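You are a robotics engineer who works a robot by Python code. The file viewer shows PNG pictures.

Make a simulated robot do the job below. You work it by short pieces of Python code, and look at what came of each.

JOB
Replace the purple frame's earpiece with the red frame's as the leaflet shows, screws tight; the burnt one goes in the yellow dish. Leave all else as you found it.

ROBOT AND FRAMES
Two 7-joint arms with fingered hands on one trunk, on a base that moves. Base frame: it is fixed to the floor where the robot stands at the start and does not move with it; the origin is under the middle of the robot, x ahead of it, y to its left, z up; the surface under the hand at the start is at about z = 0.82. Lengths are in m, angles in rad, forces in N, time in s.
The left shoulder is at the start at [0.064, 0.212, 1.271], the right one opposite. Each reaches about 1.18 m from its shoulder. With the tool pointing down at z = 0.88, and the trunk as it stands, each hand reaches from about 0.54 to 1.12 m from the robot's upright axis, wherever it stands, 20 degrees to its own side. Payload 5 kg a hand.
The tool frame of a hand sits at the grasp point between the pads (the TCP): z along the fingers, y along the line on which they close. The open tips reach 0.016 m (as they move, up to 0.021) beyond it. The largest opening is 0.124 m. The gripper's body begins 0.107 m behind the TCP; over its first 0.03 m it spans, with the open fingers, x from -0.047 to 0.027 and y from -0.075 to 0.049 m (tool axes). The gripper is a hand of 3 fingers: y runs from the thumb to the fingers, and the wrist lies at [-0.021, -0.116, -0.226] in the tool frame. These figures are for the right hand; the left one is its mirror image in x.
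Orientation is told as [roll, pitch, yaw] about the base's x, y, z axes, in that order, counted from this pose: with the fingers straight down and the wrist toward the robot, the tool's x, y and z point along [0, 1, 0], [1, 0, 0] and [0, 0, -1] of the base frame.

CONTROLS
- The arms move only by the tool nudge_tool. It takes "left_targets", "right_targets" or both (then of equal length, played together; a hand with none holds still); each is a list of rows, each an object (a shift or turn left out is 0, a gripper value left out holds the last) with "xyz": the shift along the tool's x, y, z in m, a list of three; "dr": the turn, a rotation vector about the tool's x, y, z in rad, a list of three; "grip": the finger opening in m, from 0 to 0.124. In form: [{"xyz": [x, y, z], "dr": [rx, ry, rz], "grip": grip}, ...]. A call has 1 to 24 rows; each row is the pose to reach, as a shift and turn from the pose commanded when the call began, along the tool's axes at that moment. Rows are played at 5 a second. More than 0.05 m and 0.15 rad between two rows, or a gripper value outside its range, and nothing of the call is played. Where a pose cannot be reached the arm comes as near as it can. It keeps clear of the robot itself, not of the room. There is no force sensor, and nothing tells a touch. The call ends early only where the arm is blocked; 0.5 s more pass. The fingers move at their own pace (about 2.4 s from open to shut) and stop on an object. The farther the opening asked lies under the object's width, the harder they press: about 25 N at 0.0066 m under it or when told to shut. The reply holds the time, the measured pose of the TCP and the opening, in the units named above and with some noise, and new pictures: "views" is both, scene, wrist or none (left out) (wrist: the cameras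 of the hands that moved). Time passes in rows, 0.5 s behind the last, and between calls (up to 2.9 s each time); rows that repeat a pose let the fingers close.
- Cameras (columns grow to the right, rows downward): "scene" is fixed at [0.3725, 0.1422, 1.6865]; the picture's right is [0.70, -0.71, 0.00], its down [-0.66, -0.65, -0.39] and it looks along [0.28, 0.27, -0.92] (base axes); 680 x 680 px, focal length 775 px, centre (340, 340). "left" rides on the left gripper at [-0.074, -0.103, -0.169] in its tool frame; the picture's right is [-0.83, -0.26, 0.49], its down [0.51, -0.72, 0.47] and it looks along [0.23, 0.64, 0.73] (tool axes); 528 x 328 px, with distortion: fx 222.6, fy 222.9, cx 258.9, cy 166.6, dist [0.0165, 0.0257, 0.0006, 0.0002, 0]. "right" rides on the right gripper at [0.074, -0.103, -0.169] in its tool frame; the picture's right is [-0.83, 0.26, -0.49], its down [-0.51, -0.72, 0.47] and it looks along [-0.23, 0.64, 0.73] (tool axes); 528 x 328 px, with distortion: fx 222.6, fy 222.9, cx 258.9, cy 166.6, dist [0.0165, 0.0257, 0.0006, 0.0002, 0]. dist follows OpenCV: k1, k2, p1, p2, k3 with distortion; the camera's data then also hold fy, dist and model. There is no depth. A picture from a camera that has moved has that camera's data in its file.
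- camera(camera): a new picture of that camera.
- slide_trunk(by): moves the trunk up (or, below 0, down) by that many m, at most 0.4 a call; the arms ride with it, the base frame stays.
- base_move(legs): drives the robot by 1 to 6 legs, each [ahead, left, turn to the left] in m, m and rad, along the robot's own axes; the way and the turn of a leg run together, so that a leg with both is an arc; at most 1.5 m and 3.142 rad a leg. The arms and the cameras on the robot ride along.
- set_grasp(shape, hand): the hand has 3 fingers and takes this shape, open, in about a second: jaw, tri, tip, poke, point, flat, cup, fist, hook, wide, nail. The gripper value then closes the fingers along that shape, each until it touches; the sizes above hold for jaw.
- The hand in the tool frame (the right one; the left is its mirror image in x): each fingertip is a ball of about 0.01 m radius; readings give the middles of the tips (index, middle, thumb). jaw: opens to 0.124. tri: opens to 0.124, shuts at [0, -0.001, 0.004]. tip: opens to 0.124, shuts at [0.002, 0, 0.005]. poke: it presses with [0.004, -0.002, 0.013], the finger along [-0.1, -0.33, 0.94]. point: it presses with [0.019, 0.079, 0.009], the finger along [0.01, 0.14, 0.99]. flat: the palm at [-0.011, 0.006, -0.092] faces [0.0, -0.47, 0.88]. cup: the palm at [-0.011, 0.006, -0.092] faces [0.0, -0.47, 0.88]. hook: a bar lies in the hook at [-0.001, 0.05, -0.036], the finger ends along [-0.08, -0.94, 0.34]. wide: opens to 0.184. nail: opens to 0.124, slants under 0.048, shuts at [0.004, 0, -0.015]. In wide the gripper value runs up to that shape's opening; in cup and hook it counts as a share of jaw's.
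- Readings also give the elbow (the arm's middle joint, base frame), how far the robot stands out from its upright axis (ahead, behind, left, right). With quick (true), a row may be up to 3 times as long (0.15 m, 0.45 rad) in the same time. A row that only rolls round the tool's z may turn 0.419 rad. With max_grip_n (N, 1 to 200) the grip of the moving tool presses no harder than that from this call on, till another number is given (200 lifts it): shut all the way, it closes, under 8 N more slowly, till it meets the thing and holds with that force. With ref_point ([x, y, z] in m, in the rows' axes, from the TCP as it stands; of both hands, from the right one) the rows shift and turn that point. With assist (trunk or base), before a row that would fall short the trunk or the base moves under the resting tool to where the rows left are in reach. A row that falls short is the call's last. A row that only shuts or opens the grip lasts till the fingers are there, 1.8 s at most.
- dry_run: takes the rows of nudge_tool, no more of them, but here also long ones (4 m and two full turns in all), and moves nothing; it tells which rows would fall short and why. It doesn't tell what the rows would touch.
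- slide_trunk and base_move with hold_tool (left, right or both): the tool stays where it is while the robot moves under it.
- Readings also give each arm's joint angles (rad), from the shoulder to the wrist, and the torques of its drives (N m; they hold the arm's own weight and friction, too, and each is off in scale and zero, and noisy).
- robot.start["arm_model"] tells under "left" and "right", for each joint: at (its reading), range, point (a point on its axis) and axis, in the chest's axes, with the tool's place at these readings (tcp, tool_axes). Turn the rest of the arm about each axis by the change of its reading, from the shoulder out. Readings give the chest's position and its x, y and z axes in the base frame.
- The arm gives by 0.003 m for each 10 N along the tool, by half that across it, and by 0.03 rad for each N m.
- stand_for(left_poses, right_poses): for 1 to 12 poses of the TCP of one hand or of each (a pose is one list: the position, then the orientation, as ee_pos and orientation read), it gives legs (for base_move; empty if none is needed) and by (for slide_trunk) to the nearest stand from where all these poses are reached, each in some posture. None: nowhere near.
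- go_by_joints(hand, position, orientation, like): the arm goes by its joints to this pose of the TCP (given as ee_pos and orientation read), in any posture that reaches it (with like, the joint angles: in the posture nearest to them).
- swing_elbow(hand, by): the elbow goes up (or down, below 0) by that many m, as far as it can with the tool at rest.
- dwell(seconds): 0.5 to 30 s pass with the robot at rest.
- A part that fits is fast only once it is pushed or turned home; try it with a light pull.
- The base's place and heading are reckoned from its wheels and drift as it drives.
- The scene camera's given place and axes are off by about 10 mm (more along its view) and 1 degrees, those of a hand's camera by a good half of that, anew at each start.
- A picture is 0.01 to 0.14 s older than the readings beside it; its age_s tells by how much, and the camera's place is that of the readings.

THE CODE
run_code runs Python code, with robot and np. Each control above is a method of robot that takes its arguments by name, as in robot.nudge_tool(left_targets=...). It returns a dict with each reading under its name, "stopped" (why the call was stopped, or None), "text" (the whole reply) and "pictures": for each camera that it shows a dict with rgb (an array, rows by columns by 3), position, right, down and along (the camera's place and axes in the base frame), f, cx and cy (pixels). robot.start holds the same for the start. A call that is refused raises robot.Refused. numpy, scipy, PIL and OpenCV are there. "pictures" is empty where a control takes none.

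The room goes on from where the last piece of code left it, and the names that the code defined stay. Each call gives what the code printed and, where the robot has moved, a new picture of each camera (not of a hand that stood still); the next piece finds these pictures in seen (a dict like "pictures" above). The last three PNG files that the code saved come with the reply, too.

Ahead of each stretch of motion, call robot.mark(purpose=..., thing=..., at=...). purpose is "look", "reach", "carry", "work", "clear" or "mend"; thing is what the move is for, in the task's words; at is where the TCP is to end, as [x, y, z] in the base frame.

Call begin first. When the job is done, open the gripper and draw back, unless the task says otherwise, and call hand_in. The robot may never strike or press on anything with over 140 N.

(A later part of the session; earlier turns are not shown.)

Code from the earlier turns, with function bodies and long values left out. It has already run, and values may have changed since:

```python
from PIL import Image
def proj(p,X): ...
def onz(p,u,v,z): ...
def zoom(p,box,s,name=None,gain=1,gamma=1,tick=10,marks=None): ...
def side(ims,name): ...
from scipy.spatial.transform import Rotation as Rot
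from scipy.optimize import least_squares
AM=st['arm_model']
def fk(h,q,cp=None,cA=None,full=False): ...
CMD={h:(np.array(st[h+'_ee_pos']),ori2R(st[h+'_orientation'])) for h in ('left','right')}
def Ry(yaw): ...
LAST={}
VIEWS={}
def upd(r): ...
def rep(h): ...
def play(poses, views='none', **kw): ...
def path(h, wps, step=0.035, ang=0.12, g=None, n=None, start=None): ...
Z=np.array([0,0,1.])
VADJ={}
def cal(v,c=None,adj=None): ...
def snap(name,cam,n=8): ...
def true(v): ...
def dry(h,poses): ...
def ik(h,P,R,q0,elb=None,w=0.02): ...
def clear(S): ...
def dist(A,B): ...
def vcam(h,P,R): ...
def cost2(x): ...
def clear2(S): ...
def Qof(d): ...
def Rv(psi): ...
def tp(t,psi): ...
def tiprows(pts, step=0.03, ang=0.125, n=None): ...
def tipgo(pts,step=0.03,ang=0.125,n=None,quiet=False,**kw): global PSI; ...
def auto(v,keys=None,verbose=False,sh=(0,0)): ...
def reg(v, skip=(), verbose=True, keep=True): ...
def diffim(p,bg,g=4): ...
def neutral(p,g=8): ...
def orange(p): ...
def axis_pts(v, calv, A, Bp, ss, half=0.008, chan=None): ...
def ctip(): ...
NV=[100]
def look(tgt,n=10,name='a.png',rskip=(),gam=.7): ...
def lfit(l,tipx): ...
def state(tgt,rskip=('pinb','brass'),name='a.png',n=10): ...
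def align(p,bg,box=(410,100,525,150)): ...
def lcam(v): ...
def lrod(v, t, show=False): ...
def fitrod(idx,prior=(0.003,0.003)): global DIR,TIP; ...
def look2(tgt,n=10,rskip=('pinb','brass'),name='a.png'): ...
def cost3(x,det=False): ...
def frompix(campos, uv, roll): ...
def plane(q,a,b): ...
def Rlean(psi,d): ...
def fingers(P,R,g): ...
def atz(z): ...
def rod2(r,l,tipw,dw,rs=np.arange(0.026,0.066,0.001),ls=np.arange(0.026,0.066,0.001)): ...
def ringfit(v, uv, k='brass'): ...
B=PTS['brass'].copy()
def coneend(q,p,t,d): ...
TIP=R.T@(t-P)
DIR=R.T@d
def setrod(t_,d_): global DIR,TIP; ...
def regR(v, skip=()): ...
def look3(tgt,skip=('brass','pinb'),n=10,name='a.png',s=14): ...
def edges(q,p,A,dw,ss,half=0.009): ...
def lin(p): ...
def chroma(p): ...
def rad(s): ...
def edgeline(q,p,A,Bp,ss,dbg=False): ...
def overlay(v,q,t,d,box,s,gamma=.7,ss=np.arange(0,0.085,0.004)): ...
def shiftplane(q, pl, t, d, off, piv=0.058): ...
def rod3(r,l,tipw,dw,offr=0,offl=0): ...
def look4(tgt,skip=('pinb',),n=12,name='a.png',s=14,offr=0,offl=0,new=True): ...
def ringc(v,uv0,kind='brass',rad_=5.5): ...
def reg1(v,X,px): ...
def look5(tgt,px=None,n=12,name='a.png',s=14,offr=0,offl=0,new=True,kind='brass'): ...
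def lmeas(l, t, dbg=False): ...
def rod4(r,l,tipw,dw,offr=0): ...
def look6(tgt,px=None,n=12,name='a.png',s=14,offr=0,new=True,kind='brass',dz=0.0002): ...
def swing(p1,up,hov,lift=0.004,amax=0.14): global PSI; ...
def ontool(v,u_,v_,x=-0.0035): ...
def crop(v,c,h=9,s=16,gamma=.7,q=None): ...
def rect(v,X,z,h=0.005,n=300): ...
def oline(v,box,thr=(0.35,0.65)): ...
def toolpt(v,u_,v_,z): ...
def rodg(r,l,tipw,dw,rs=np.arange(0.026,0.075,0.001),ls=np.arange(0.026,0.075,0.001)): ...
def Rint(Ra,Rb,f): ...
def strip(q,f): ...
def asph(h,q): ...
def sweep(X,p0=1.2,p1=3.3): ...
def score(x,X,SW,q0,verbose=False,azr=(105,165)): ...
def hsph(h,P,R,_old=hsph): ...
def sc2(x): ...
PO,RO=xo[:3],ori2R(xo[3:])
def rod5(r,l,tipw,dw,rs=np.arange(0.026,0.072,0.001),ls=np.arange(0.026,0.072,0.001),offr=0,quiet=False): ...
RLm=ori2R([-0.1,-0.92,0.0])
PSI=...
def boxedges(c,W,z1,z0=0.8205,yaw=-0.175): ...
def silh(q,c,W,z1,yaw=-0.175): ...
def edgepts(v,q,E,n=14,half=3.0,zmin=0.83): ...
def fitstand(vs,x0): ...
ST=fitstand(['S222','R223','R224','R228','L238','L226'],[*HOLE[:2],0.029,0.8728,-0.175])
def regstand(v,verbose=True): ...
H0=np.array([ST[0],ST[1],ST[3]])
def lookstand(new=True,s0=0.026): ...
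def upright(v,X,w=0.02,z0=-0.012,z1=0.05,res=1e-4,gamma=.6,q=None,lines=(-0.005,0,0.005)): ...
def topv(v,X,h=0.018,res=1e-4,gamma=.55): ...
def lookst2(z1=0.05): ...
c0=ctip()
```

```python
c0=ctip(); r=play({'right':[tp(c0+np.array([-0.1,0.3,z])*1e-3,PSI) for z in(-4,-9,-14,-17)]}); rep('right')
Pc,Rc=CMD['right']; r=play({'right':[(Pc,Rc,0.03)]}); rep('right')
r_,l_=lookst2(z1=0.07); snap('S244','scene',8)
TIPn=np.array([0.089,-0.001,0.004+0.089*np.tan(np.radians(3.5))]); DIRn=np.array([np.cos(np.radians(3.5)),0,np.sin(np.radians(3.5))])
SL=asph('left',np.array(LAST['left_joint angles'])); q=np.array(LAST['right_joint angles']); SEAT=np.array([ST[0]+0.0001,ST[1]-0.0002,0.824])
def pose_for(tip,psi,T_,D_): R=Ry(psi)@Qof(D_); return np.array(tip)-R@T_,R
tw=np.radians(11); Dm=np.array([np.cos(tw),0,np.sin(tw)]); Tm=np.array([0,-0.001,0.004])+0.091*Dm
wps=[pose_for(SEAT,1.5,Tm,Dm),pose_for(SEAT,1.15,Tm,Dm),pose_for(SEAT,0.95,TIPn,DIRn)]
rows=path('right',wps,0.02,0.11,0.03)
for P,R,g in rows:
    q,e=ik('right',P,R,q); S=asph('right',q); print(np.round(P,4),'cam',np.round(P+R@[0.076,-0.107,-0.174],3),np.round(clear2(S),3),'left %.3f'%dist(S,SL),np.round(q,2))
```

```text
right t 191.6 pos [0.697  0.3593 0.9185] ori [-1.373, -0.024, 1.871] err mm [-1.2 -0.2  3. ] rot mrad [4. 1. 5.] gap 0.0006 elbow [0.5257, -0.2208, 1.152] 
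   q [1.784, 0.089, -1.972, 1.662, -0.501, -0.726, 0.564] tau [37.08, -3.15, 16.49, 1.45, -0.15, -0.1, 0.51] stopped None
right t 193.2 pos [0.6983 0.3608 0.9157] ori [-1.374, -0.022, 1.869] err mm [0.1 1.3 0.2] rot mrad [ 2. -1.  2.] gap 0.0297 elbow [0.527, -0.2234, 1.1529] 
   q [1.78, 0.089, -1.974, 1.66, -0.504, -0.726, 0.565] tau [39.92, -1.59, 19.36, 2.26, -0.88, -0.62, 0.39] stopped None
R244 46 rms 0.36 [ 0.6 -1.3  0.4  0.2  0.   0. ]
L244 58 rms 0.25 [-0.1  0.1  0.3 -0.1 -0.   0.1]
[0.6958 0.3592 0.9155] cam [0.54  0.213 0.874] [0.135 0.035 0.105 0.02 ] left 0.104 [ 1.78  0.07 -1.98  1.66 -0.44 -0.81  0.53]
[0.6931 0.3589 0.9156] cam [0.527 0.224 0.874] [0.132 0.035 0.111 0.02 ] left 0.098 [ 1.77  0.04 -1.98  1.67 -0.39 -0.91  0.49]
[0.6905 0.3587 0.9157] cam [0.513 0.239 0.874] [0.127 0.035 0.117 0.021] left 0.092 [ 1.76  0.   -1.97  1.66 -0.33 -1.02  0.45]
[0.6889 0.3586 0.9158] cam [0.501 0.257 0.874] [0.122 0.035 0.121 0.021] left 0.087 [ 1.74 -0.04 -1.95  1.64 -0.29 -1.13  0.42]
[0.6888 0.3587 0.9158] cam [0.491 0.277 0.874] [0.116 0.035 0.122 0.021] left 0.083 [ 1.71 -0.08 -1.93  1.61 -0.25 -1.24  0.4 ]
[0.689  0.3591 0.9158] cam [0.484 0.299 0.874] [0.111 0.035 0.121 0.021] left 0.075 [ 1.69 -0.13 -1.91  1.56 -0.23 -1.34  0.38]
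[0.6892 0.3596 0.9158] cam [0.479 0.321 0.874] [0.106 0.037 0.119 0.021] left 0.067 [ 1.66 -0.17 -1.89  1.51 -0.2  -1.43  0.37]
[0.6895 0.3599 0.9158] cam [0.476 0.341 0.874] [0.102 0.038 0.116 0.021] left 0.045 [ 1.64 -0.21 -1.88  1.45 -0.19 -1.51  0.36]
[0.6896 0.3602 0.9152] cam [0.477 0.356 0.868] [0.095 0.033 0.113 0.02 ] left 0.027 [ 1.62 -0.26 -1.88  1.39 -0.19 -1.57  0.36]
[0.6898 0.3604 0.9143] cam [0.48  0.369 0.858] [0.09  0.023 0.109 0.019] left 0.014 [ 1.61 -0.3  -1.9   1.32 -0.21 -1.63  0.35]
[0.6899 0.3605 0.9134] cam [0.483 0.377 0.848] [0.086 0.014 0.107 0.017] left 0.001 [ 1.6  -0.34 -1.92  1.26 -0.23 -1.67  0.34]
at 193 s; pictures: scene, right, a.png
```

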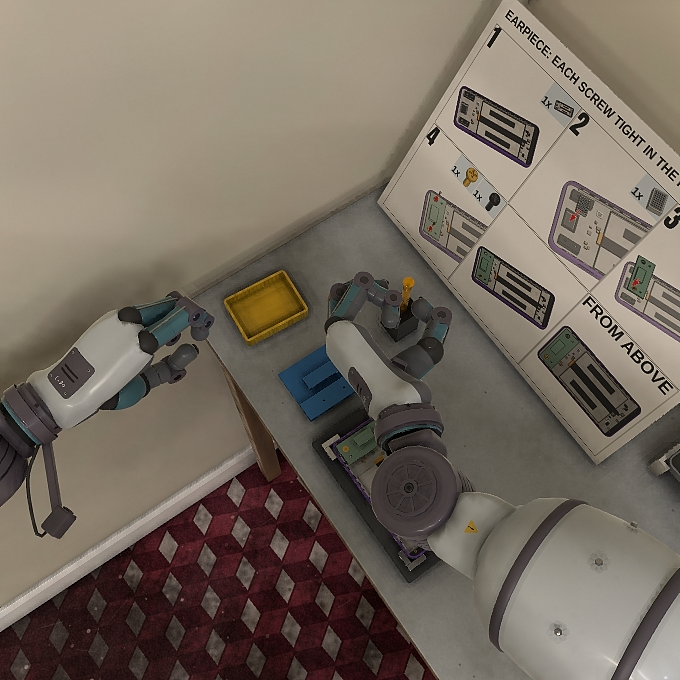

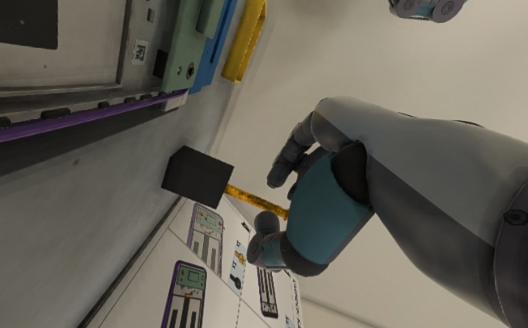

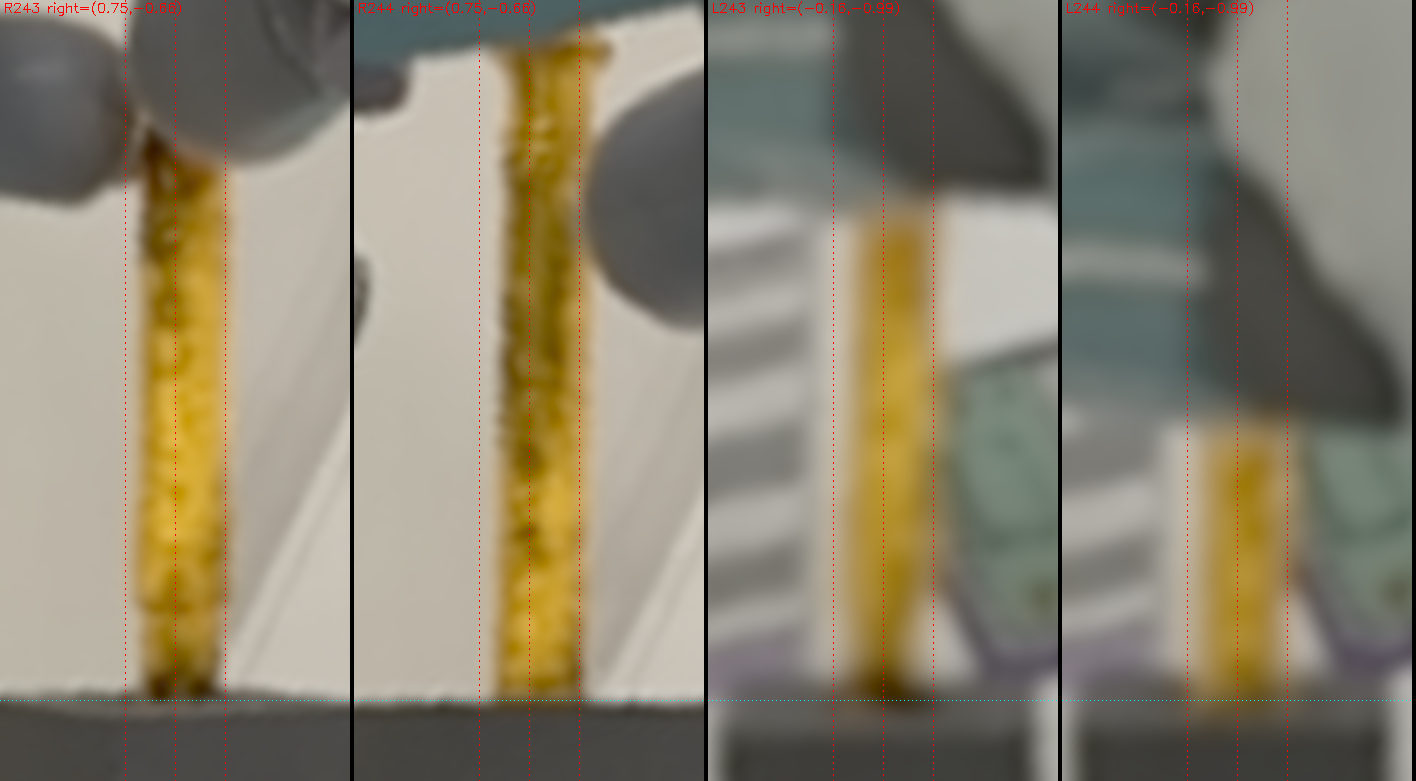

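```python
D_=np.linalg.norm(S[:,None,:3]-SL[None,:,:3],axis=2)-S[:,None,3]-SL[None,:,3]; i,j=np.unravel_index(D_.argmin(),D_.shape); print(i,j,S[i],SL[j],len(S))
print(np.round(SL,3))
t,d,ang=None,None,None
qr,ql=cal('R244'),cal('L244'); t=SEAT+[0,0,0.002]; d=np.array([0,0,-1.])
for it in range(2):
    p1=edgeline(qr,VIEWS['R244'],t,t-d,np.arange(0.05,0.085,0.001)); p2=edgeline(ql,VIEWS['L244'],t,t-d,np.arange(0.051,0.071,0.001))
    d=np.cross(p1[0],p2[0]); d/=np.linalg.norm(d); d*=np.sign(-d[2]); t=np.linalg.solve(np.array([p1[0],p2[0],Z]),[p1[1],p2[1],0.826])
print(d,(t-0.047*d-H0)*1e3,(t-0.09*d-H0)*1e3,(t-0.113*d-H0)*1e3)
qs=cal('S244'); Image.fromarray(zoom(VIEWS['S244'],(385,265,435,320),14,gamma=.7,tick=5,marks=proj(qs,np.array([t-0.113*d,H0,H0+[0,0,0.0667]])))).save('a.png')
```

```text
9 3 [0.44   0.3966 0.9482 0.068 ] [0.3953 0.4753 0.9383 0.022 ] 24
[[ 0.472  0.471  0.995  0.014]
 [ 0.443  0.476  1.005  0.019]
 [ 0.445  0.502  1.003  0.019]
 [ 0.395  0.475  0.938  0.022]
 [ 0.374  0.477  0.965  0.022]
 [ 0.407  0.482  0.989  0.024]
 [ 0.408  0.504  0.987  0.022]
 [ 0.364  0.5    0.971  0.03 ]
 [ 0.317  0.512  0.962  0.042]
 [ 0.252  0.517  0.96   0.068]
 [ 0.291  0.415  0.942  0.019]
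 [ 0.289  0.442  0.953  0.016]
 [ 0.29   0.468  0.958  0.02 ]
 [ 0.494  0.471  0.935  0.012]
 [ 0.502  0.47   0.955  0.015]
 [ 0.493  0.471  0.986  0.016]
 [ 0.479  0.473  0.917  0.013]
 [ 0.454  0.474  0.901  0.017]
 [ 0.413  0.474  0.911  0.018]
 [ 0.142  0.516  0.969  0.062]
 [ 0.032  0.514  0.978  0.07 ]
 [-0.079  0.513  0.987  0.078]
 [-0.189  0.511  0.996  0.085]
 [-0.063  0.361  1.134  0.08 ]]
[ 0.0159  0.0431 -0.9989] [ 0.9927 -0.281   0.61  ] [ 0.3076 -2.1327 43.5647] [-0.0588 -3.1232 66.5404]
at 193 s; pictures: a.png
```

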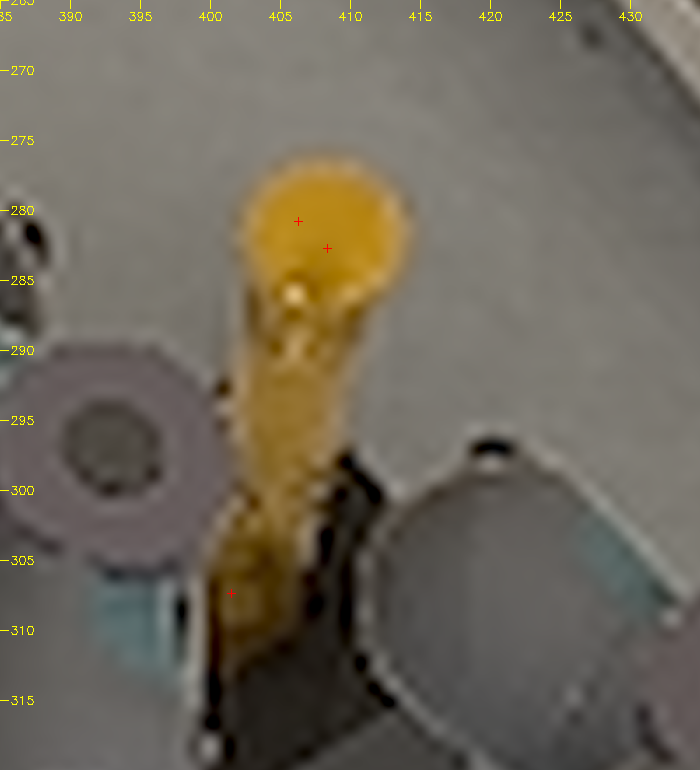

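```python
topS=onz(qs,408.2,281.3,0.939); print((topS-H0)*1e3)
top=0.6*topS+0.4*(t-0.113*d); rim=H0+np.array([0.8,-0.4,0])*1e-3; dS=(rim-top)/np.linalg.norm(rim-top); tS=top+0.113*dS; print(dS,tS,(top-H0)*1e3)
def pose_rod(tip,d,psi,T_,D_):
    ax=np.cross([0,0,-1.],d); Rl_=Rot.from_rotvec(ax).as_matrix(); R=Rl_@Ry(psi)@Qof(D_); return np.array(tip)-R@T_,R
wps=[pose_rod(tS,dS,2.25,Tm,Dm),pose_rod(tS,dS,2.42,TIPn,DIRn)]
rows=path('right',wps,0.02,0.085,0.03); q=np.array(LAST['right_joint angles'])
for P,R,g in rows:
    q,e=ik('right',P,R,q); S=asph('right',q); print(np.round(P,4),'cam',np.round(P+R@[0.076,-0.107,-0.174],3),np.round(clear2(S),3),'left %.3f'%dist(S,SL),np.round(q,2))
print([np.round(onz(cal('S222'),*p,0.83),3) for p in ((383,396),(482,527),(407,582),(313,445))])
print(dry('right',[(P,R) for P,R,g in rows]))
```

```text
[ 0.9941 -1.8712 66.6596]
[ 0.0034  0.0296 -0.9996] [0.6935 0.3585 0.826 ] [ 0.5729 -2.372  66.6119]
[0.6964 0.3585 0.9162] cam [0.558 0.195 0.874] [0.143 0.035 0.1   0.02 ] left 0.113 [ 1.78  0.11 -1.97  1.66 -0.55 -0.66  0.59]
[0.6943 0.3574 0.9168] cam [0.568 0.185 0.874] [0.149 0.035 0.099 0.021] left 0.118 [ 1.77  0.14 -1.95  1.66 -0.62 -0.57  0.62]
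[0.6923 0.3562 0.9173] cam [0.579 0.175 0.874] [0.155 0.035 0.097 0.022] left 0.124 [ 1.75  0.17 -1.92  1.65 -0.71 -0.47  0.67]
[0.6906 0.3551 0.9176] cam [0.591 0.166 0.873] [0.16  0.034 0.095 0.023] left 0.130 [ 1.71  0.2  -1.86  1.63 -0.84 -0.35  0.71]
[0.6896 0.3544 0.9177] cam [0.605 0.159 0.871] [0.163 0.032 0.093 0.023] left 0.132 [ 1.62  0.23 -1.75  1.61 -0.97 -0.19  0.74]
[0.6895 0.354  0.9176] cam [0.619 0.154 0.869] [0.166 0.03  0.09  0.023] left 0.135 [ 1.48  0.25 -1.57  1.58 -1.04  0.01  0.66]
[0.6895 0.3537 0.917 ] cam [0.632 0.151 0.861] [0.168 0.022 0.087 0.022] left 0.138 [ 1.35  0.24 -1.39  1.55 -1.04  0.18  0.49]
[0.6896 0.3536 0.9161] cam [0.643 0.151 0.852] [0.17  0.013 0.082 0.021] left 0.141 [ 1.26  0.22 -1.27  1.51 -1.    0.31  0.34]
[0.6898 0.3536 0.9153] cam [0.653 0.151 0.844] [0.171 0.005 0.071 0.019] left 0.143 [ 1.2   0.2  -1.2   1.48 -0.98  0.4   0.23]
[array([0.611, 0.307, 0.83 ]), array([0.578, 0.129, 0.83 ]), array([0.479, 0.148, 0.83 ]), array([0.514, 0.324, 0.83 ])]
every row is in reach
at 193 s; pictures: scene
```

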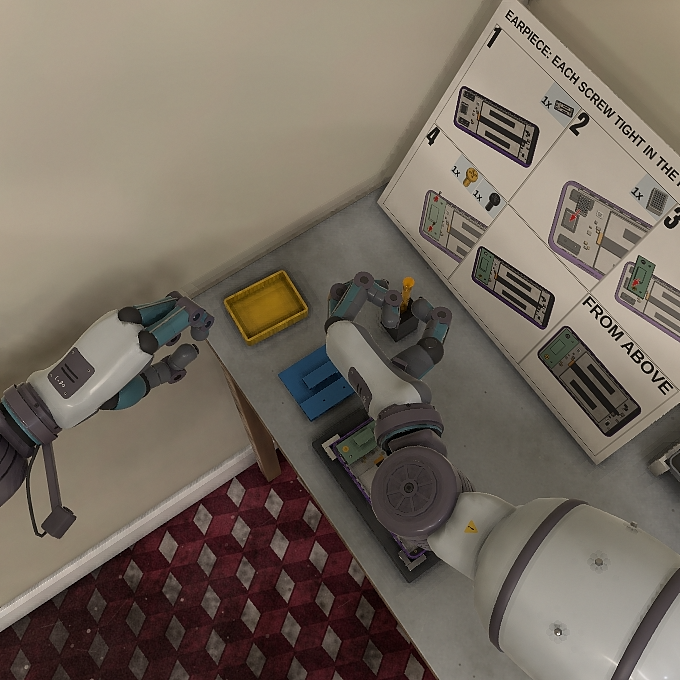

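```python
GPs=top+0.0235*dS
def pose_grip(G,psi,twdeg):
    tw=np.radians(twdeg); R=Ry(psi)@Qof(np.array([np.cos(tw),0,np.sin(tw)])); return G-R@np.array([0,-0.001,0.004]),R
wps=[pose_grip(GPs,2.25,10.5),pose_grip(GPs,2.42,3.2)]
rows=path('right',wps,0.02,0.08,0.026); print(len(rows),rows[-1][0],rows[-1][0]+rows[-1][1]@[0.076,-0.107,-0.174])
robot.mark(purpose='reach',thing='screwdriver',at=[float(x) for x in rows[-1][0]])
r=upd(robot.set_grasp(shape='tri',hand='right'))
r=play({'right':rows},max_grip_n=12); rep('right'); print(LAST['right_fingertips'])
def lookgrip():
    NV[0]+=1; r,l,sc=['%s%d'%(c,NV[0]+100) for c in 'RLS']; snap(r,'right',12); snap(l,'left',16); snap(sc,'scene',8); VADJ[r]=np.zeros(6); VADJ[l]=VADJ['L238'].copy(); regstand(r); regstand(l)
    P,R=true(r); tp_=np.array(VIEWS[r]['tips']); W=P+tp_@R.T
    print('grip pt in tool',np.round(R.T@(GPs-P)*1e3,1),'dir',np.round(R.T@dS,3),'tips',np.round(tp_*1e3,1).tolist())
    side([upright(r,H0,w=0.0175,z0=-0.004,z1=0.07),upright(l,H0,w=0.0175,z0=-0.004,z1=0.07),zoom(VIEWS[sc],(380,255,440,329),10,gamma=.7,tick=5,marks=proj(cal(sc),np.vstack([W,top,GPs])))],'a.png'); return r,l,sc
r_,l_,s_=lookgrip()
```

```text
9 [0.6898 0.3535 0.9157] [0.6525 0.1493 0.8495]
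right t 196.5 pos [0.6912 0.3545 0.9153] ori [-1.509, 0.004, 2.423] err mm [ 1.4  1.  -0.4] rot mrad [-7.  1.  3.] gap 0.026 elbow [0.4051, -0.2711, 0.9407] 
   q [1.197, 0.195, -1.175, 1.491, -1.114, 0.424, 0.358] tau [35.91, -7.2, 15.25, 11.45, 0.91, -0.3, 0.23] stopped None
[[0.0121, 0.0206, 0.0049], [-0.0137, 0.0198, 0.0047], [-0.0001, -0.0225, 0.0027]]
R245 32 rms 0.27 [ 0.5  0.2  0.2  0.  -0.1  0. ]
L245 60 rms 0.31 [-0.  -0.   0.1 -0.   0.  -0.1]
grip pt in tool [ 0.5 -1.2  2.6] dir [0.996 0.021 0.085] tips [[12.1, 20.6, 4.9], [-13.7, 19.8, 4.7], [-0.1, -22.5, 2.7]]
at 197 s; pictures: scene, right, a.png
```

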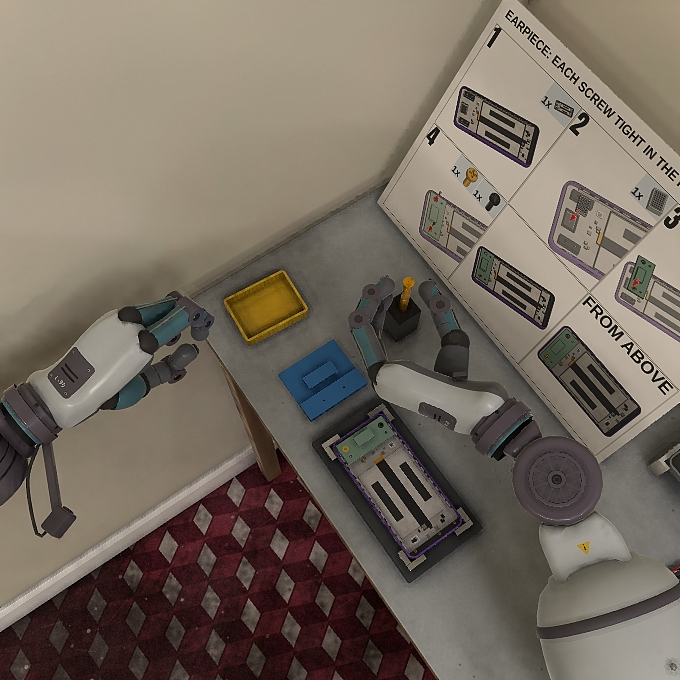

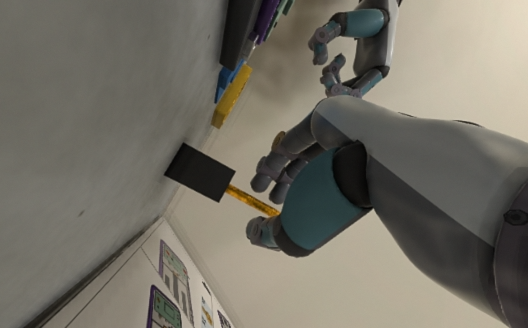

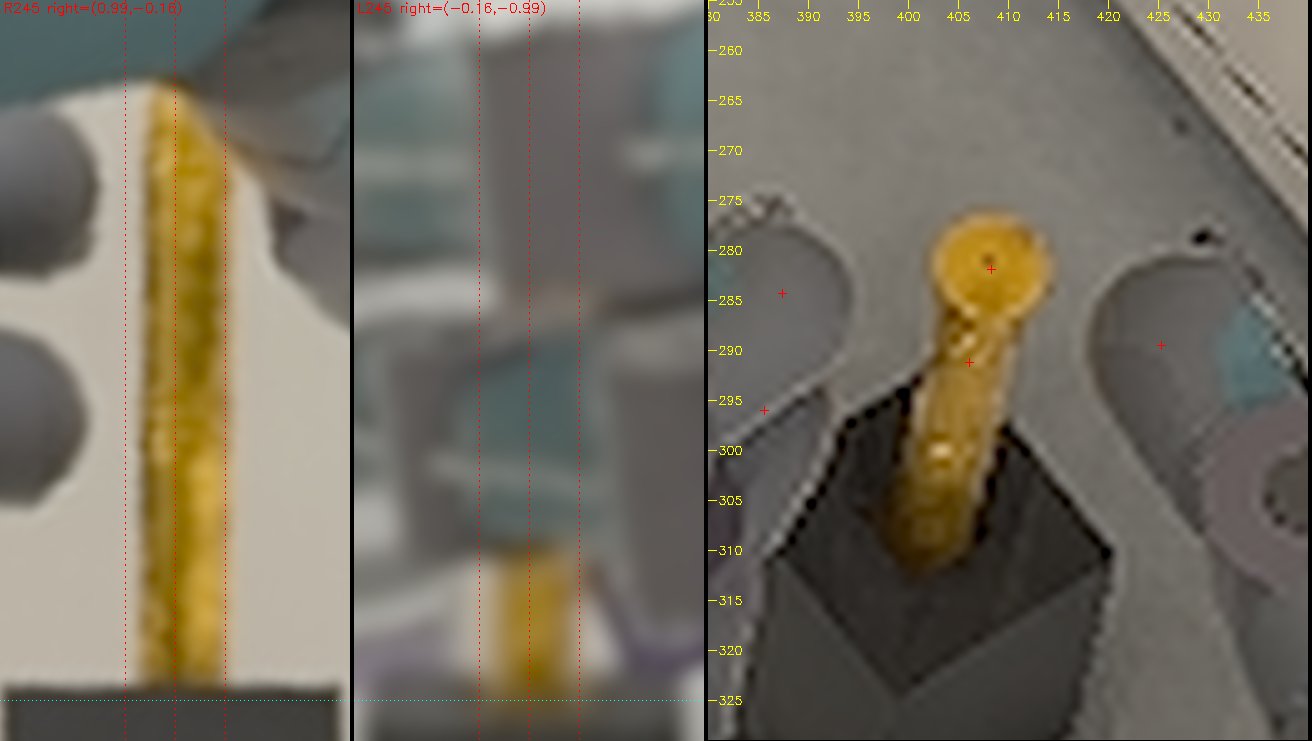

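```python
Pc,Rc=CMD['right']; r=play({'right':[(Pc,Rc,0.0)]},max_grip_n=12); rep('right'); print(LAST['right_fingertips'])
r_,l_,s_=lookgrip()
```

```text
right t 197.8 pos [0.6901 0.3549 0.9143] ori [-1.51, 0.004, 2.421] err mm [ 0.3  1.4 -1.4] rot mrad [-6.  0.  1.] gap 0.0041 elbow [0.4051, -0.2711, 0.9407] 
   q [1.197, 0.195, -1.176, 1.492, -1.115, 0.419, 0.36] tau [36.45, -6.38, 15.33, 9.99, 1.06, -0.57, 0.16] stopped None
[[0.013, 0.0103, 0.0051], [-0.0116, 0.0092, 0.005], [0.0, -0.0156, 0.0041]]
R246 32 rms 0.26 [-0.1  0.2  0.6  0.   0.1  0. ]
L246 59 rms 0.28 [-0.1 -0.1  0.2 -0.1  0.  -0.1]
grip pt in tool [ 0.6 -2.5  2.9] dir [0.996 0.021 0.084] tips [[13.0, 10.3, 5.1], [-11.6, 9.2, 5.0], [0.0, -15.6, 4.1]]
at 198 s; pictures: scene, right, a.png
```

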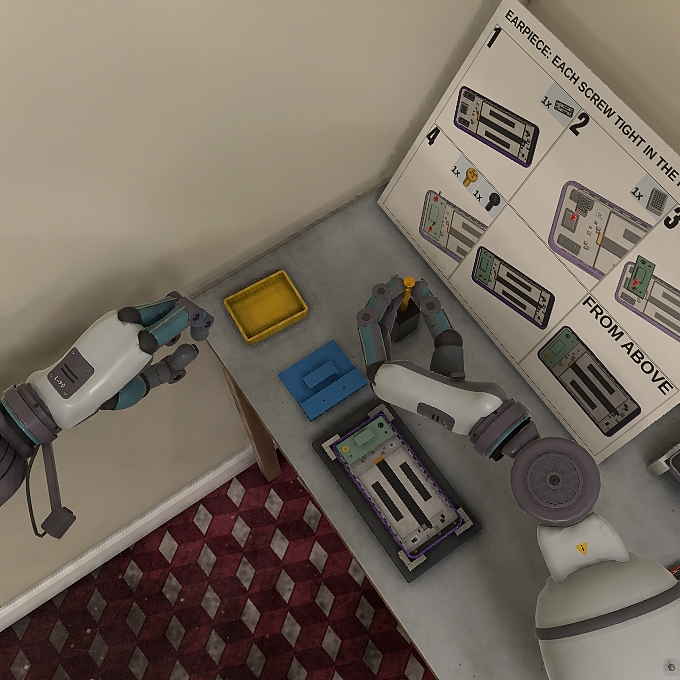

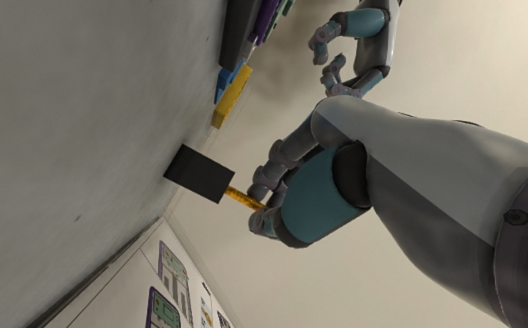

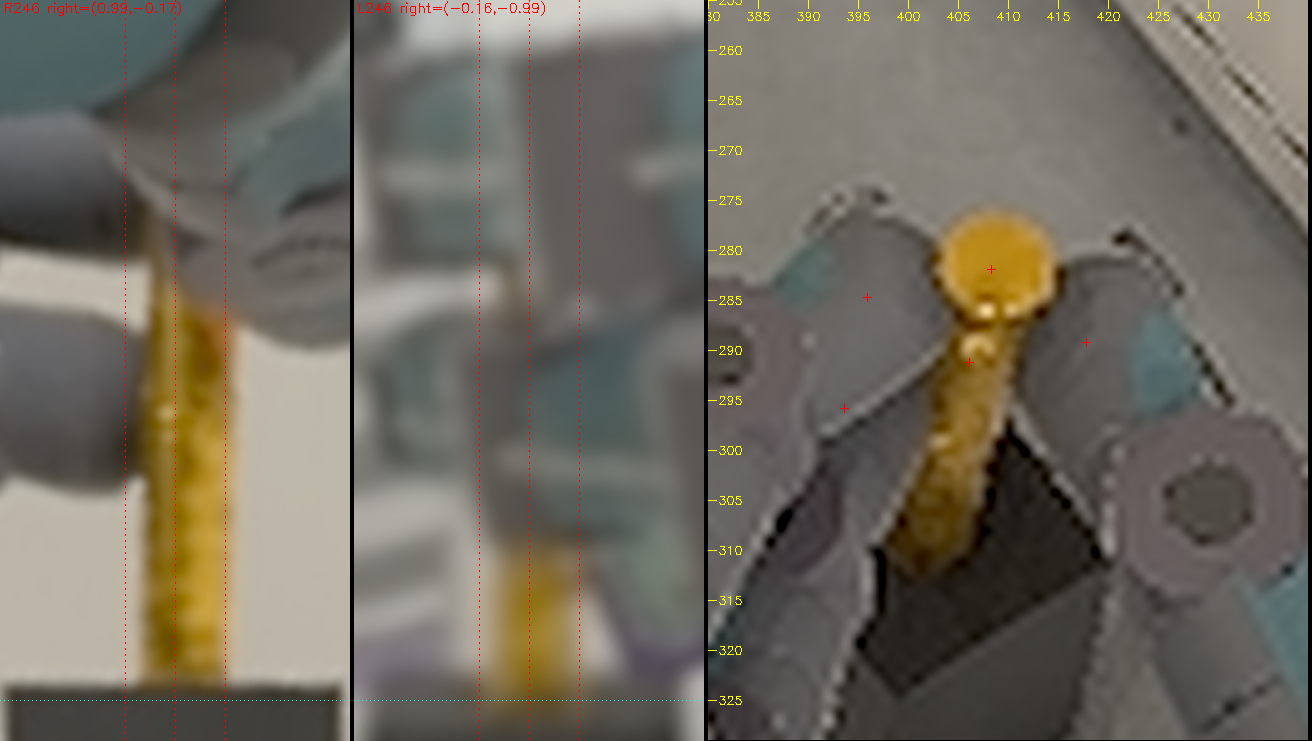

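```python
setrod([0.0902,-0.001,0.0108],[0.996,0.015,0.084])
Pc,Rc=CMD['right']; up=[(Pc+[0,0,z],Rc,None) for z in(0.005,0.015,0.028,0.042,0.056)]
Ph,Rh,_=tp(B+[0,0,0.010],1.3)
rr=up+path('right',[(np.array([0.655,0.34,0.978]),Rint(Rc,Rh,0.25)),(np.array([0.56,0.30,0.958]),Rint(Rc,Rh,0.85)),(Ph,Rh)],0.025,0.11,start=up[-1][:2])
rl=path('left',[(np.array([0.57,0.425,0.918]),Rint(RO,RLm,0.35)),(PO,RO)],n=8); rl=[(*CMD['left'],None)]*(len(rr)-len(rl))+rl
qr=np.array(LAST['right_joint angles']); ql=np.array(LAST['left_joint angles']); C=[]
for (P,R,_),(P2,R2,_) in zip(rr,rl):
    qr,e=ik('right',P,R,qr); ql,e=ik('left',P2,R2,ql); S=asph('right',qr); S2=asph('left',ql); C.append(np.r_[P+R@TIP,clear2(S)[1],clear(S2)[:2],dist(S,S2),S[-2,2],qr[4:]])
np.set_printoptions(linewidth=160); C=np.array(C); print(np.round(C,3)); print(len(rr),dry('right',[(P,R) for P,R,g in rr]))
```

```text
[[ 0.694  0.357  0.83   0.016  0.036  0.065  0.142  0.94  -1.113  0.418  0.361]
 [ 0.694  0.357  0.84   0.026  0.036  0.065  0.14   0.947 -1.12   0.406  0.389]
 [ 0.694  0.357  0.853  0.039  0.036  0.065  0.138  0.956 -1.127  0.389  0.427]
 [ 0.694  0.357  0.867  0.053  0.036  0.065  0.138  0.966 -1.136  0.372  0.467]
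 [ 0.694  0.357  0.881  0.067  0.036  0.065  0.138  0.977 -1.143  0.355  0.507]
 [ 0.687  0.354  0.883  0.069  0.036  0.065  0.132  1.    -1.191  0.197  0.624]
 [ 0.679  0.35   0.885  0.041  0.036  0.065  0.126  0.946 -1.813  0.285  1.106]
 [ 0.668  0.346  0.887 -0.005  0.036  0.065  0.119  0.893 -2.159  0.411  1.285]
 [ 0.656  0.34   0.887  0.012  0.036  0.065  0.111  0.856 -2.409  0.505  1.375]
 [ 0.643  0.333  0.886  0.041  0.036  0.065  0.105  0.829 -2.622  0.573  1.424]
 [ 0.629  0.326  0.884  0.073  0.038  0.056  0.088  0.813 -2.814  0.615  1.449]
 [ 0.615  0.318  0.882  0.071  0.04   0.045  0.071  0.817 -2.862  0.669  1.154]
 [ 0.6    0.311  0.878  0.066  0.043  0.036  0.061  0.841 -2.862  0.632  0.939]
 [ 0.585  0.304  0.874  0.06   0.047  0.033  0.061  0.846 -2.862  0.527  0.889]
 [ 0.571  0.3    0.87   0.065  0.051  0.031  0.064  0.854 -2.862  0.415  0.84 ]
 [ 0.557  0.296  0.865  0.078  0.056  0.025  0.054  0.862 -2.862  0.304  0.795]
 [ 0.544  0.294  0.858  0.078  0.06   0.017  0.032  0.871 -2.862  0.2    0.755]
 [ 0.534  0.293  0.852  0.072  0.064  0.01   0.015  0.878 -2.862  0.114  0.725]]
18 every row is in reach
at 198 s; pictures: scene
```

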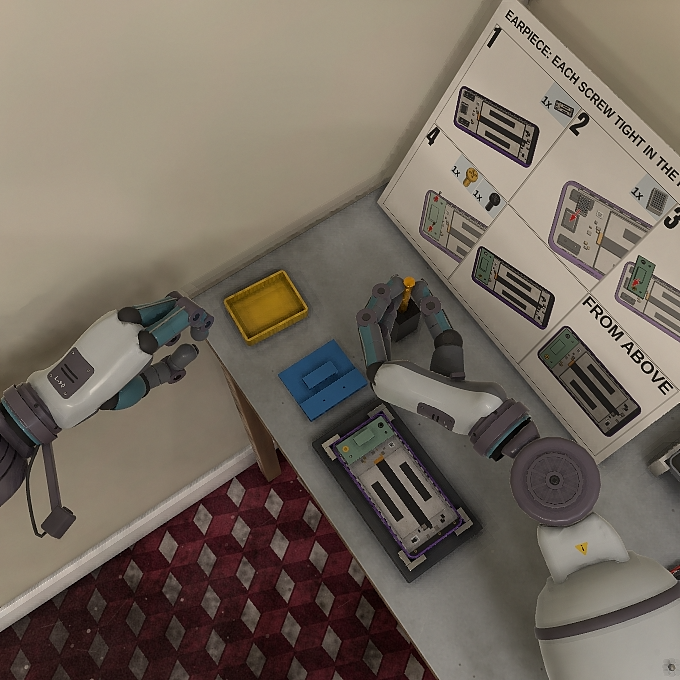

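```python
robot.mark(purpose='carry',thing='screwdriver',at=[float(x) for x in Ph])
r=play({'right':up}); rep('right')
r=upd(robot.swing_elbow(hand='right',by=0.2)); rep('right'); print(LAST['right_fingertips'])
NV[0]+=1; r_,l_=['%s%d'%(c,NV[0]+100) for c in 'RL']; snap(r_,'right',12); snap(l_,'left',16); VADJ[r_]=np.zeros(6); VADJ[l_]=VADJ['L238'].copy(); regstand(r_); regstand(l_)
P,R=true(r_); t,d,tt,dt=rod5(r_,l_,P+R@TIP,R@DIR,np.arange(0.026,0.068,0.001),np.arange(0.026,0.060,0.001))
setrod(tt,dt); Ph,Rh,_=tp(B+[0,0,0.010],1.3); Pc,Rc=CMD['right']
rr=path('right',[(np.array([0.655,0.34,0.978]),Rint(Rc,Rh,0.25)),(np.array([0.56,0.30,0.958]),Rint(Rc,Rh,0.85)),(Ph,Rh)],0.025,0.11)
rl=path('left',[(np.array([0.57,0.425,0.918]),Rint(RO,RLm,0.35)),(PO,RO)],n=8); rl=[(*CMD['left'],None)]*(len(rr)-len(rl))+rl
qr=np.array(LAST['right_joint angles']); ql=np.array(LAST['left_joint angles']); C=[]
for (P,R,_),(P2,R2,_) in zip(rr,rl):
    qr,e=ik('right',P,R,qr); ql,e=ik('left',P2,R2,ql); S=asph('right',qr); S2=asph('left',ql); C.append(np.r_[P+R@TIP,clear2(S)[1],clear(S2)[:2],dist(S,S2),S[-2,2],qr[4:]])
C=np.array(C); print(np.round(C,3))
```

```text
right t 199.3 pos [0.69   0.3546 0.9716] ori [-1.517, 0.004, 2.419] err mm [ 0.2  1.1 -0.1] rot mrad [-1. -4. -1.] gap 0.0041 elbow [0.4369, -0.2873, 0.974] 
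   q [1.302, 0.23, -1.236, 1.573, -1.145, 0.351, 0.51] tau [39.95, -5.97, 18.22, 9.99, 1.02, -0.63, 0.35] stopped None
right t 202.7 pos [0.69   0.3545 0.9718] ori [-1.511, 0.0, 2.418] err mm [0.2 1.  0.1] rot mrad [-3.  3. -2.] gap 0.0034 elbow [0.5279, -0.2883, 1.1697] 
   q [1.813, 0.232, -1.902, 1.574, 1.107, 0.33, -1.283] tau [43.33, -1.28, 19.42, 2.46, 0.28, 2.19, 0.27] stopped None
[[0.0115, 0.01, 0.005], [-0.0125, 0.0093, 0.0044], [-0.0003, -0.014, 0.0035]]
R247 60 rms 0.11 [ 0.4  0.2  0.6 -0.  -0.2  0.2]
L247 53 rms 0.29 [-0.1  0.3 -0.  -0.   0.1  0.1]
R247 ang 88 tip [0.6952 0.3576 0.8807] left cone +1.40 lean [0.018 0.02 ] in tool [90.8 -2.2 11.3] twist 4.9 ytilt -0.0 at x=0 [-2.2  3.5]
[[ 0.688  0.354  0.883  0.069  0.036  0.065  0.132  1.119  1.142  0.184 -1.437]
 [ 0.68   0.35   0.885  0.071  0.036  0.065  0.126  1.023  0.987 -0.06  -1.494]
 [ 0.669  0.345  0.886  0.043  0.036  0.065  0.119  0.948  0.765 -0.248 -1.461]
 [ 0.657  0.34   0.887 -0.004  0.036  0.065  0.111  0.895  0.56  -0.384 -1.423]
 [ 0.644  0.333  0.886  0.009  0.036  0.065  0.105  0.857  0.371 -0.486 -1.396]
 [ 0.63   0.325  0.884  0.046  0.038  0.056  0.089  0.829  0.192 -0.559 -1.38 ]
 [ 0.615  0.318  0.881  0.07   0.04   0.045  0.072  0.812  0.018 -0.604 -1.373]
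 [ 0.601  0.31   0.877  0.073  0.043  0.036  0.058  0.804 -0.152 -0.621 -1.369]
 [ 0.586  0.304  0.873  0.083  0.047  0.033  0.051  0.805 -0.318 -0.612 -1.363]
 [ 0.571  0.299  0.869  0.098  0.051  0.031  0.052  0.815 -0.481 -0.579 -1.35 ]
 [ 0.558  0.296  0.864  0.113  0.056  0.025  0.044  0.832 -0.64  -0.526 -1.327]
 [ 0.545  0.294  0.858  0.109  0.06   0.017  0.032  0.856 -0.795 -0.453 -1.292]
 [ 0.534  0.293  0.852  0.103  0.064  0.01   0.026  0.86  -1.008 -0.46  -1.103]]
at 203 s; pictures: scene, right
```

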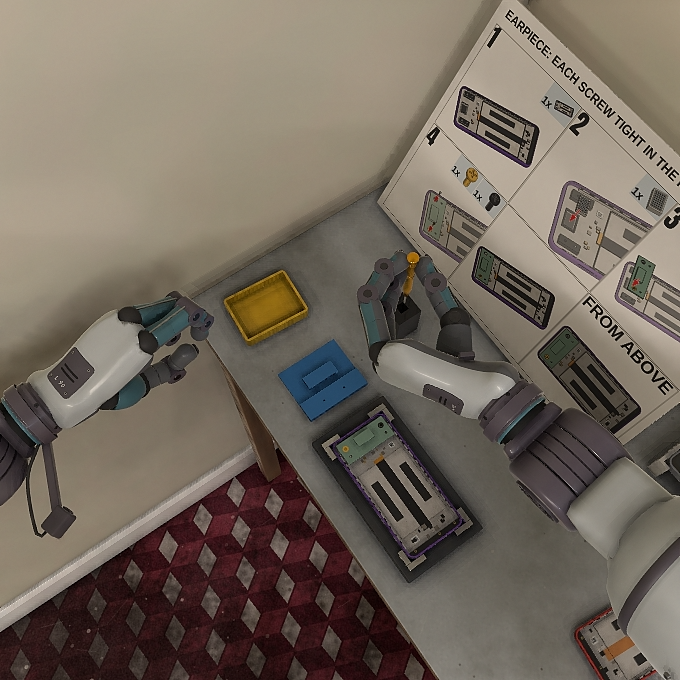

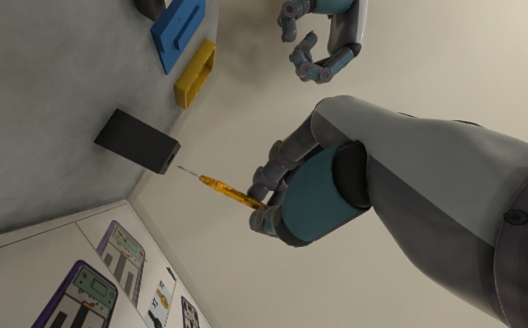

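```python
def ikz(h,P,R,q0,ez):
    rg=np.array(AM[h]['range'])
    def f(q):
        p,r,pts,_=fk(h,q,full=True); return np.r_[(p-P)*10,Rot.from_matrix(r@R.T).as_rotvec()*3,(pts[3][2]-ez)*10,0.002*(q-q0)]
    return least_squares(f,q0,bounds=(rg[:,0],rg[:,1])).x
def simpath(h,q,poses):
    out=[]
    for x in poses:
        q,e=ik(h,x[0],x[1],q); S=asph(h,q); out.append(np.r_[clear2(S)[1],S[-2,2],q,e])
    return np.array(out),q
q=np.array(LAST['right_joint angles'])
strokeP=[tp(B,p) for p in np.arange(1.3,3.31,0.125)]
for ez in np.arange(1.16,1.0,-0.02):
    q=ikz('right',Pc,Rc,q,ez); o,q2=simpath('right',q,rr); o2,q3=simpath('right',q2,strokeP)
    print('%.2f'%ez,np.round(q[4:],2),'| min clear %.3f elbow end %.3f'%(o[:,0].min(),o[-1,1]),np.round(q2[4:],2),'| stroke elbow',np.round(o2[::4,1],2),np.round(q3[4:],2),'%.3f'%o2[:,0].min())
```

```text
1.16 [ 1.03  0.31 -1.23] | min clear -0.000 elbow end 0.860 [-1.01 -0.46 -1.1 ] | stroke elbow [0.86 0.8  0.94 1.17 1.22] [ 0.26  1.15 -0.58] 0.004
1.14 [ 0.87  0.27 -1.12] | min clear -0.004 elbow end 0.841 [-1.04 -0.55 -1.  ] | stroke elbow [0.84 0.8  0.94 1.16 1.21] [ 0.21  1.14 -0.55] 0.003
1.12 [ 0.67  0.23 -0.97] | min clear -0.006 elbow end 0.814 [-1.05 -0.72 -0.83] | stroke elbow [0.81 0.81 0.95 1.14 1.19] [ 0.11  1.13 -0.48] 0.006
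1.10 [ 0.42  0.2  -0.76] | min clear -0.007 elbow end 0.803 [-1.02 -0.93 -0.66] | stroke elbow [0.8  0.83 0.97 1.12 1.16] [-0.02  1.13 -0.39] 0.000
1.08 [ 0.1   0.19 -0.49] | min clear -0.004 elbow end 0.821 [-0.94 -1.16 -0.48] | stroke elbow [0.82 0.87 0.98 1.09 1.12] [-0.18  1.14 -0.28] -0.002
1.06 [-0.23  0.19 -0.2 ] | min clear -0.004 elbow end 0.867 [-0.83 -1.36 -0.31] | stroke elbow [0.86 0.92 1.   1.05 1.08] [-0.35  1.17 -0.16] -0.007
1.04 [-0.53  0.21  0.06] | min clear 0.015 elbow end 0.918 [-0.72 -1.5  -0.16] | stroke elbow [0.92 0.98 1.03 1.02 1.05] [-0.49  1.21 -0.07] 0.012
1.02 [-0.78  0.25  0.25] | min clear 0.056 elbow end 0.961 [-0.64 -1.59 -0.05] | stroke elbow [0.96 1.02 1.06 1.   1.02] [-0.59  1.24 -0.  ] 0.033
at 203 s; pictures: none, as the robot has not moved
```

```python
def fine(poses,start,k=3):
    out=[]; P0,R0=start
    for x in poses:
        out+=[(P0+(x[0]-P0)*f,Rint(R0,x[1],f)) for f in np.arange(1,k+1)/k]; P0,R0=x[0],x[1]
    return out
q=np.array(LAST['right_joint angles'])
for ez in np.arange(1.16,0.97,-0.01):
    q=ikz('right',Pc,Rc,q,ez)
    if ez>1.035: continue
    for k in (1,3):
        o,q2=simpath('right',q,fine(rr,(Pc,Rc),k)); o2,q3=simpath('right',q2,fine(strokeP,strokeP[0][:2],k)); o3,q4=simpath('right',q3,fine(strokeP[::-1],strokeP[-1][:2],k))
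        print('%.2f'%ez,np.round(q[4:],2),'| clear %.3f elbow end %.3f'%(o[:,0].min(),o[-1,1]),np.round(q2[4:],2),'| stroke elbow',np.round(o2[::4*k,1],2),np.round(q3[4:],2),'%.3f'%o2[:,0].min(),'back',np.round(q4[4:],2),'%.2f'%o3[-1,1])
```

```text
1.03 [-0.66  0.23  0.16] | clear 0.036 elbow end 0.941 [-0.68 -1.55 -0.1 ] | stroke elbow [0.94 1.   1.04 1.01 1.04] [-0.54  1.23 -0.03] 0.033 back [-0.75 -1.47 -0.17] 0.91
1.03 [-0.66  0.23  0.16] | clear 0.043 elbow end 0.948 [-0.66 -1.57 -0.08] | stroke elbow [0.95 1.   1.05 1.   1.02] [-0.59  1.25  0.  ] 0.033 back [-0.7  -1.53 -0.1 ] 0.93
1.02 [-0.78  0.25  0.25] | clear 0.056 elbow end 0.961 [-0.64 -1.59 -0.05] | stroke elbow [0.96 1.02 1.06 1.   1.02] [-0.59  1.24 -0.  ] 0.033 back [-0.73 -1.5  -0.14] 0.92
1.02 [-0.78  0.25  0.25] | clear 0.066 elbow end 0.971 [-0.62 -1.61 -0.03] | stroke elbow [0.97 1.02 1.08 0.98 1.  ] [-0.65  1.27  0.04] 0.033 back [-0.67 -1.57 -0.06] 0.95
1.01 [-0.88  0.27  0.33] | clear 0.069 elbow end 0.978 [-0.6  -1.62 -0.01] | stroke elbow [0.97 1.04 1.07 0.99 1.02] [-0.62  1.26  0.02] 0.033 back [-0.71 -1.52 -0.12] 0.93
1.01 [-0.88  0.27  0.33] | clear 0.067 elbow end 0.990 [-0.58 -1.64  0.02] | stroke elbow [0.99 1.04 1.1  0.97 0.99] [-0.7   1.29  0.07] 0.033 back [-0.64 -1.59 -0.02] 0.96
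1.00 [-0.97  0.29  0.39] | clear 0.069 elbow end 0.991 [-0.58 -1.64  0.03] | stroke elbow [0.99 1.06 1.09 0.98 1.01] [-0.65  1.27  0.03] 0.033 back [-2.86  0.11  0.74] 0.88
1.00 [-0.97  0.29  0.39] | clear 0.067 elbow end 1.006 [-0.55 -1.67  0.06] | stroke elbow [1.   1.06 1.11 0.96 0.98] [-0.74  1.31  0.09] 0.033 back [-0.61 -1.62  0.01] 0.98
0.99 [-1.05  0.32  0.45] | clear -0.004 elbow end 0.878 [-2.86  0.12  0.74] | stroke elbow [0.88 0.84 0.8  0.82 0.87] [-1.34  1.76  0.35] -0.007 back [-2.86  0.11  0.74] 0.88
0.99 [-1.05  0.32  0.45] | clear 0.067 elbow end 1.020 [-0.52 -1.69  0.1 ] | stroke elbow [1.02 1.07 1.13 1.24 1.3 ] [-2.51 -1.26  2.31] 0.033 back [-0.46 -1.72  0.19] 1.05
0.98 [-1.12  0.35  0.49] | clear -0.004 elbow end 0.878 [-2.86  0.12  0.74] | stroke elbow [0.88 0.84 0.8  0.82 0.87] [-1.34  1.76  0.35] -0.007 back [-2.86  0.11  0.74] 0.88
0.98 [-1.12  0.35  0.49] | clear 0.067 elbow end 1.032 [-0.49 -1.7   0.13] | stroke elbow [1.03 1.09 1.14 1.25 1.3 ] [-2.49 -1.27  2.3 ] 0.033 back [-0.44 -1.74  0.22] 1.06
at 203 s; pictures: none, as the robot has not moved
```

```python
r=upd(robot.swing_elbow(hand='right',by=-0.155)); rep('right')
q=np.array(LAST['right_joint angles']); o,q2=simpath('right',q,fine(rr,(Pc,Rc),2)); print(np.round(o[1::2,[0,1,6,7,8]],3))
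if o[:,0].min()>0.035 and o[-1,1]>0.94:
    r=play({'right':rr[:5]}); rep('right')
    if LAST['right_joint angles'][5]<-0.3 and LAST['right_elbow'][2]>0.97:
        r=play({'right':rr[5:],'left':rl[5:]}); PSI=1.3; rep('right'); rep('left')
```

```text
right t 205.4 pos [0.689  0.3539 0.9712] ori [-1.513, 0.0, 2.423] err mm [-0.8  0.4 -0.5] rot mrad [-1.  1.  3.] gap 0.0035 elbow [0.4662, -0.3015, 1.0225] 
   q [1.431, 0.262, -1.407, 1.571, -0.738, 0.239, 0.222] tau [40.71, -2.7, 19.64, 7.52, 0.58, -0.08, 0.25] stopped None
[[ 0.069  1.034 -0.74   0.115  0.255]
 [ 0.071  1.052 -0.717 -0.043  0.276]
 [ 0.073  1.07  -0.661 -0.22   0.265]
 [ 0.074  1.08  -0.595 -0.398  0.225]
 [ 0.073  1.079 -0.541 -0.572  0.175]
 [ 0.072  1.069 -0.509 -0.741  0.125]
 [ 0.07   1.054 -0.498 -0.903  0.081]
 [ 0.073  1.036 -0.504 -1.056  0.043]
 [ 0.083  1.017 -0.523 -1.197  0.011]
 [ 0.094  0.999 -0.549 -1.323 -0.014]
 [ 0.079  0.984 -0.579 -1.432 -0.034]
 [ 0.066  0.971 -0.611 -1.52  -0.045]
 [ 0.055  0.96  -0.639 -1.589 -0.052]]
right t 206.9 pos [0.6389 0.3329 0.9785] ori [-1.503, -0.001, 2.012] err mm [0.6 0.4 1.4] rot mrad [-3.  0. -2.] gap 0.0042 elbow [0.4997, -0.3021, 1.0943] 
   q [1.635, 0.264, -1.765, 1.88, -0.559, -0.6, 0.239] tau [38.66, -2.77, 18.91, 5.55, -0.83, -0.18, 0.15] stopped None
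right t 208.9 pos [0.5317 0.2962 0.944 ] ori [-1.483, -0.002, 1.299] err mm [ 0.8 -0.   0.9] rot mrad [ 3.  2. -1.] gap 0.0042 elbow [0.4451, -0.1685, 0.98] 
   q [1.358, -0.016, -1.789, 1.932, -0.599, -1.628, 0.003] tau [28.25, -11.51, 15.74, 8.75, -1.72, 0.27, 0.0] stopped None
left t 208.9 pos [0.6211 0.3883 0.9009] ori [-0.554, -1.141, 0.261] err mm [ 1.2 -0.8 -0.4] rot mrad [-2. -2. -0.] gap 0.0131 elbow [-0.0627, 0.4519, 0.8771] 
   q [0.03, 0.506, 0.225, 1.972, -0.154, 0.267, 0.963] tau [5.75, 18.83, 9.67, 16.08, 0.54, 1.33, 0.02] stopped None
at 209 s; pictures: scene, right, left
```

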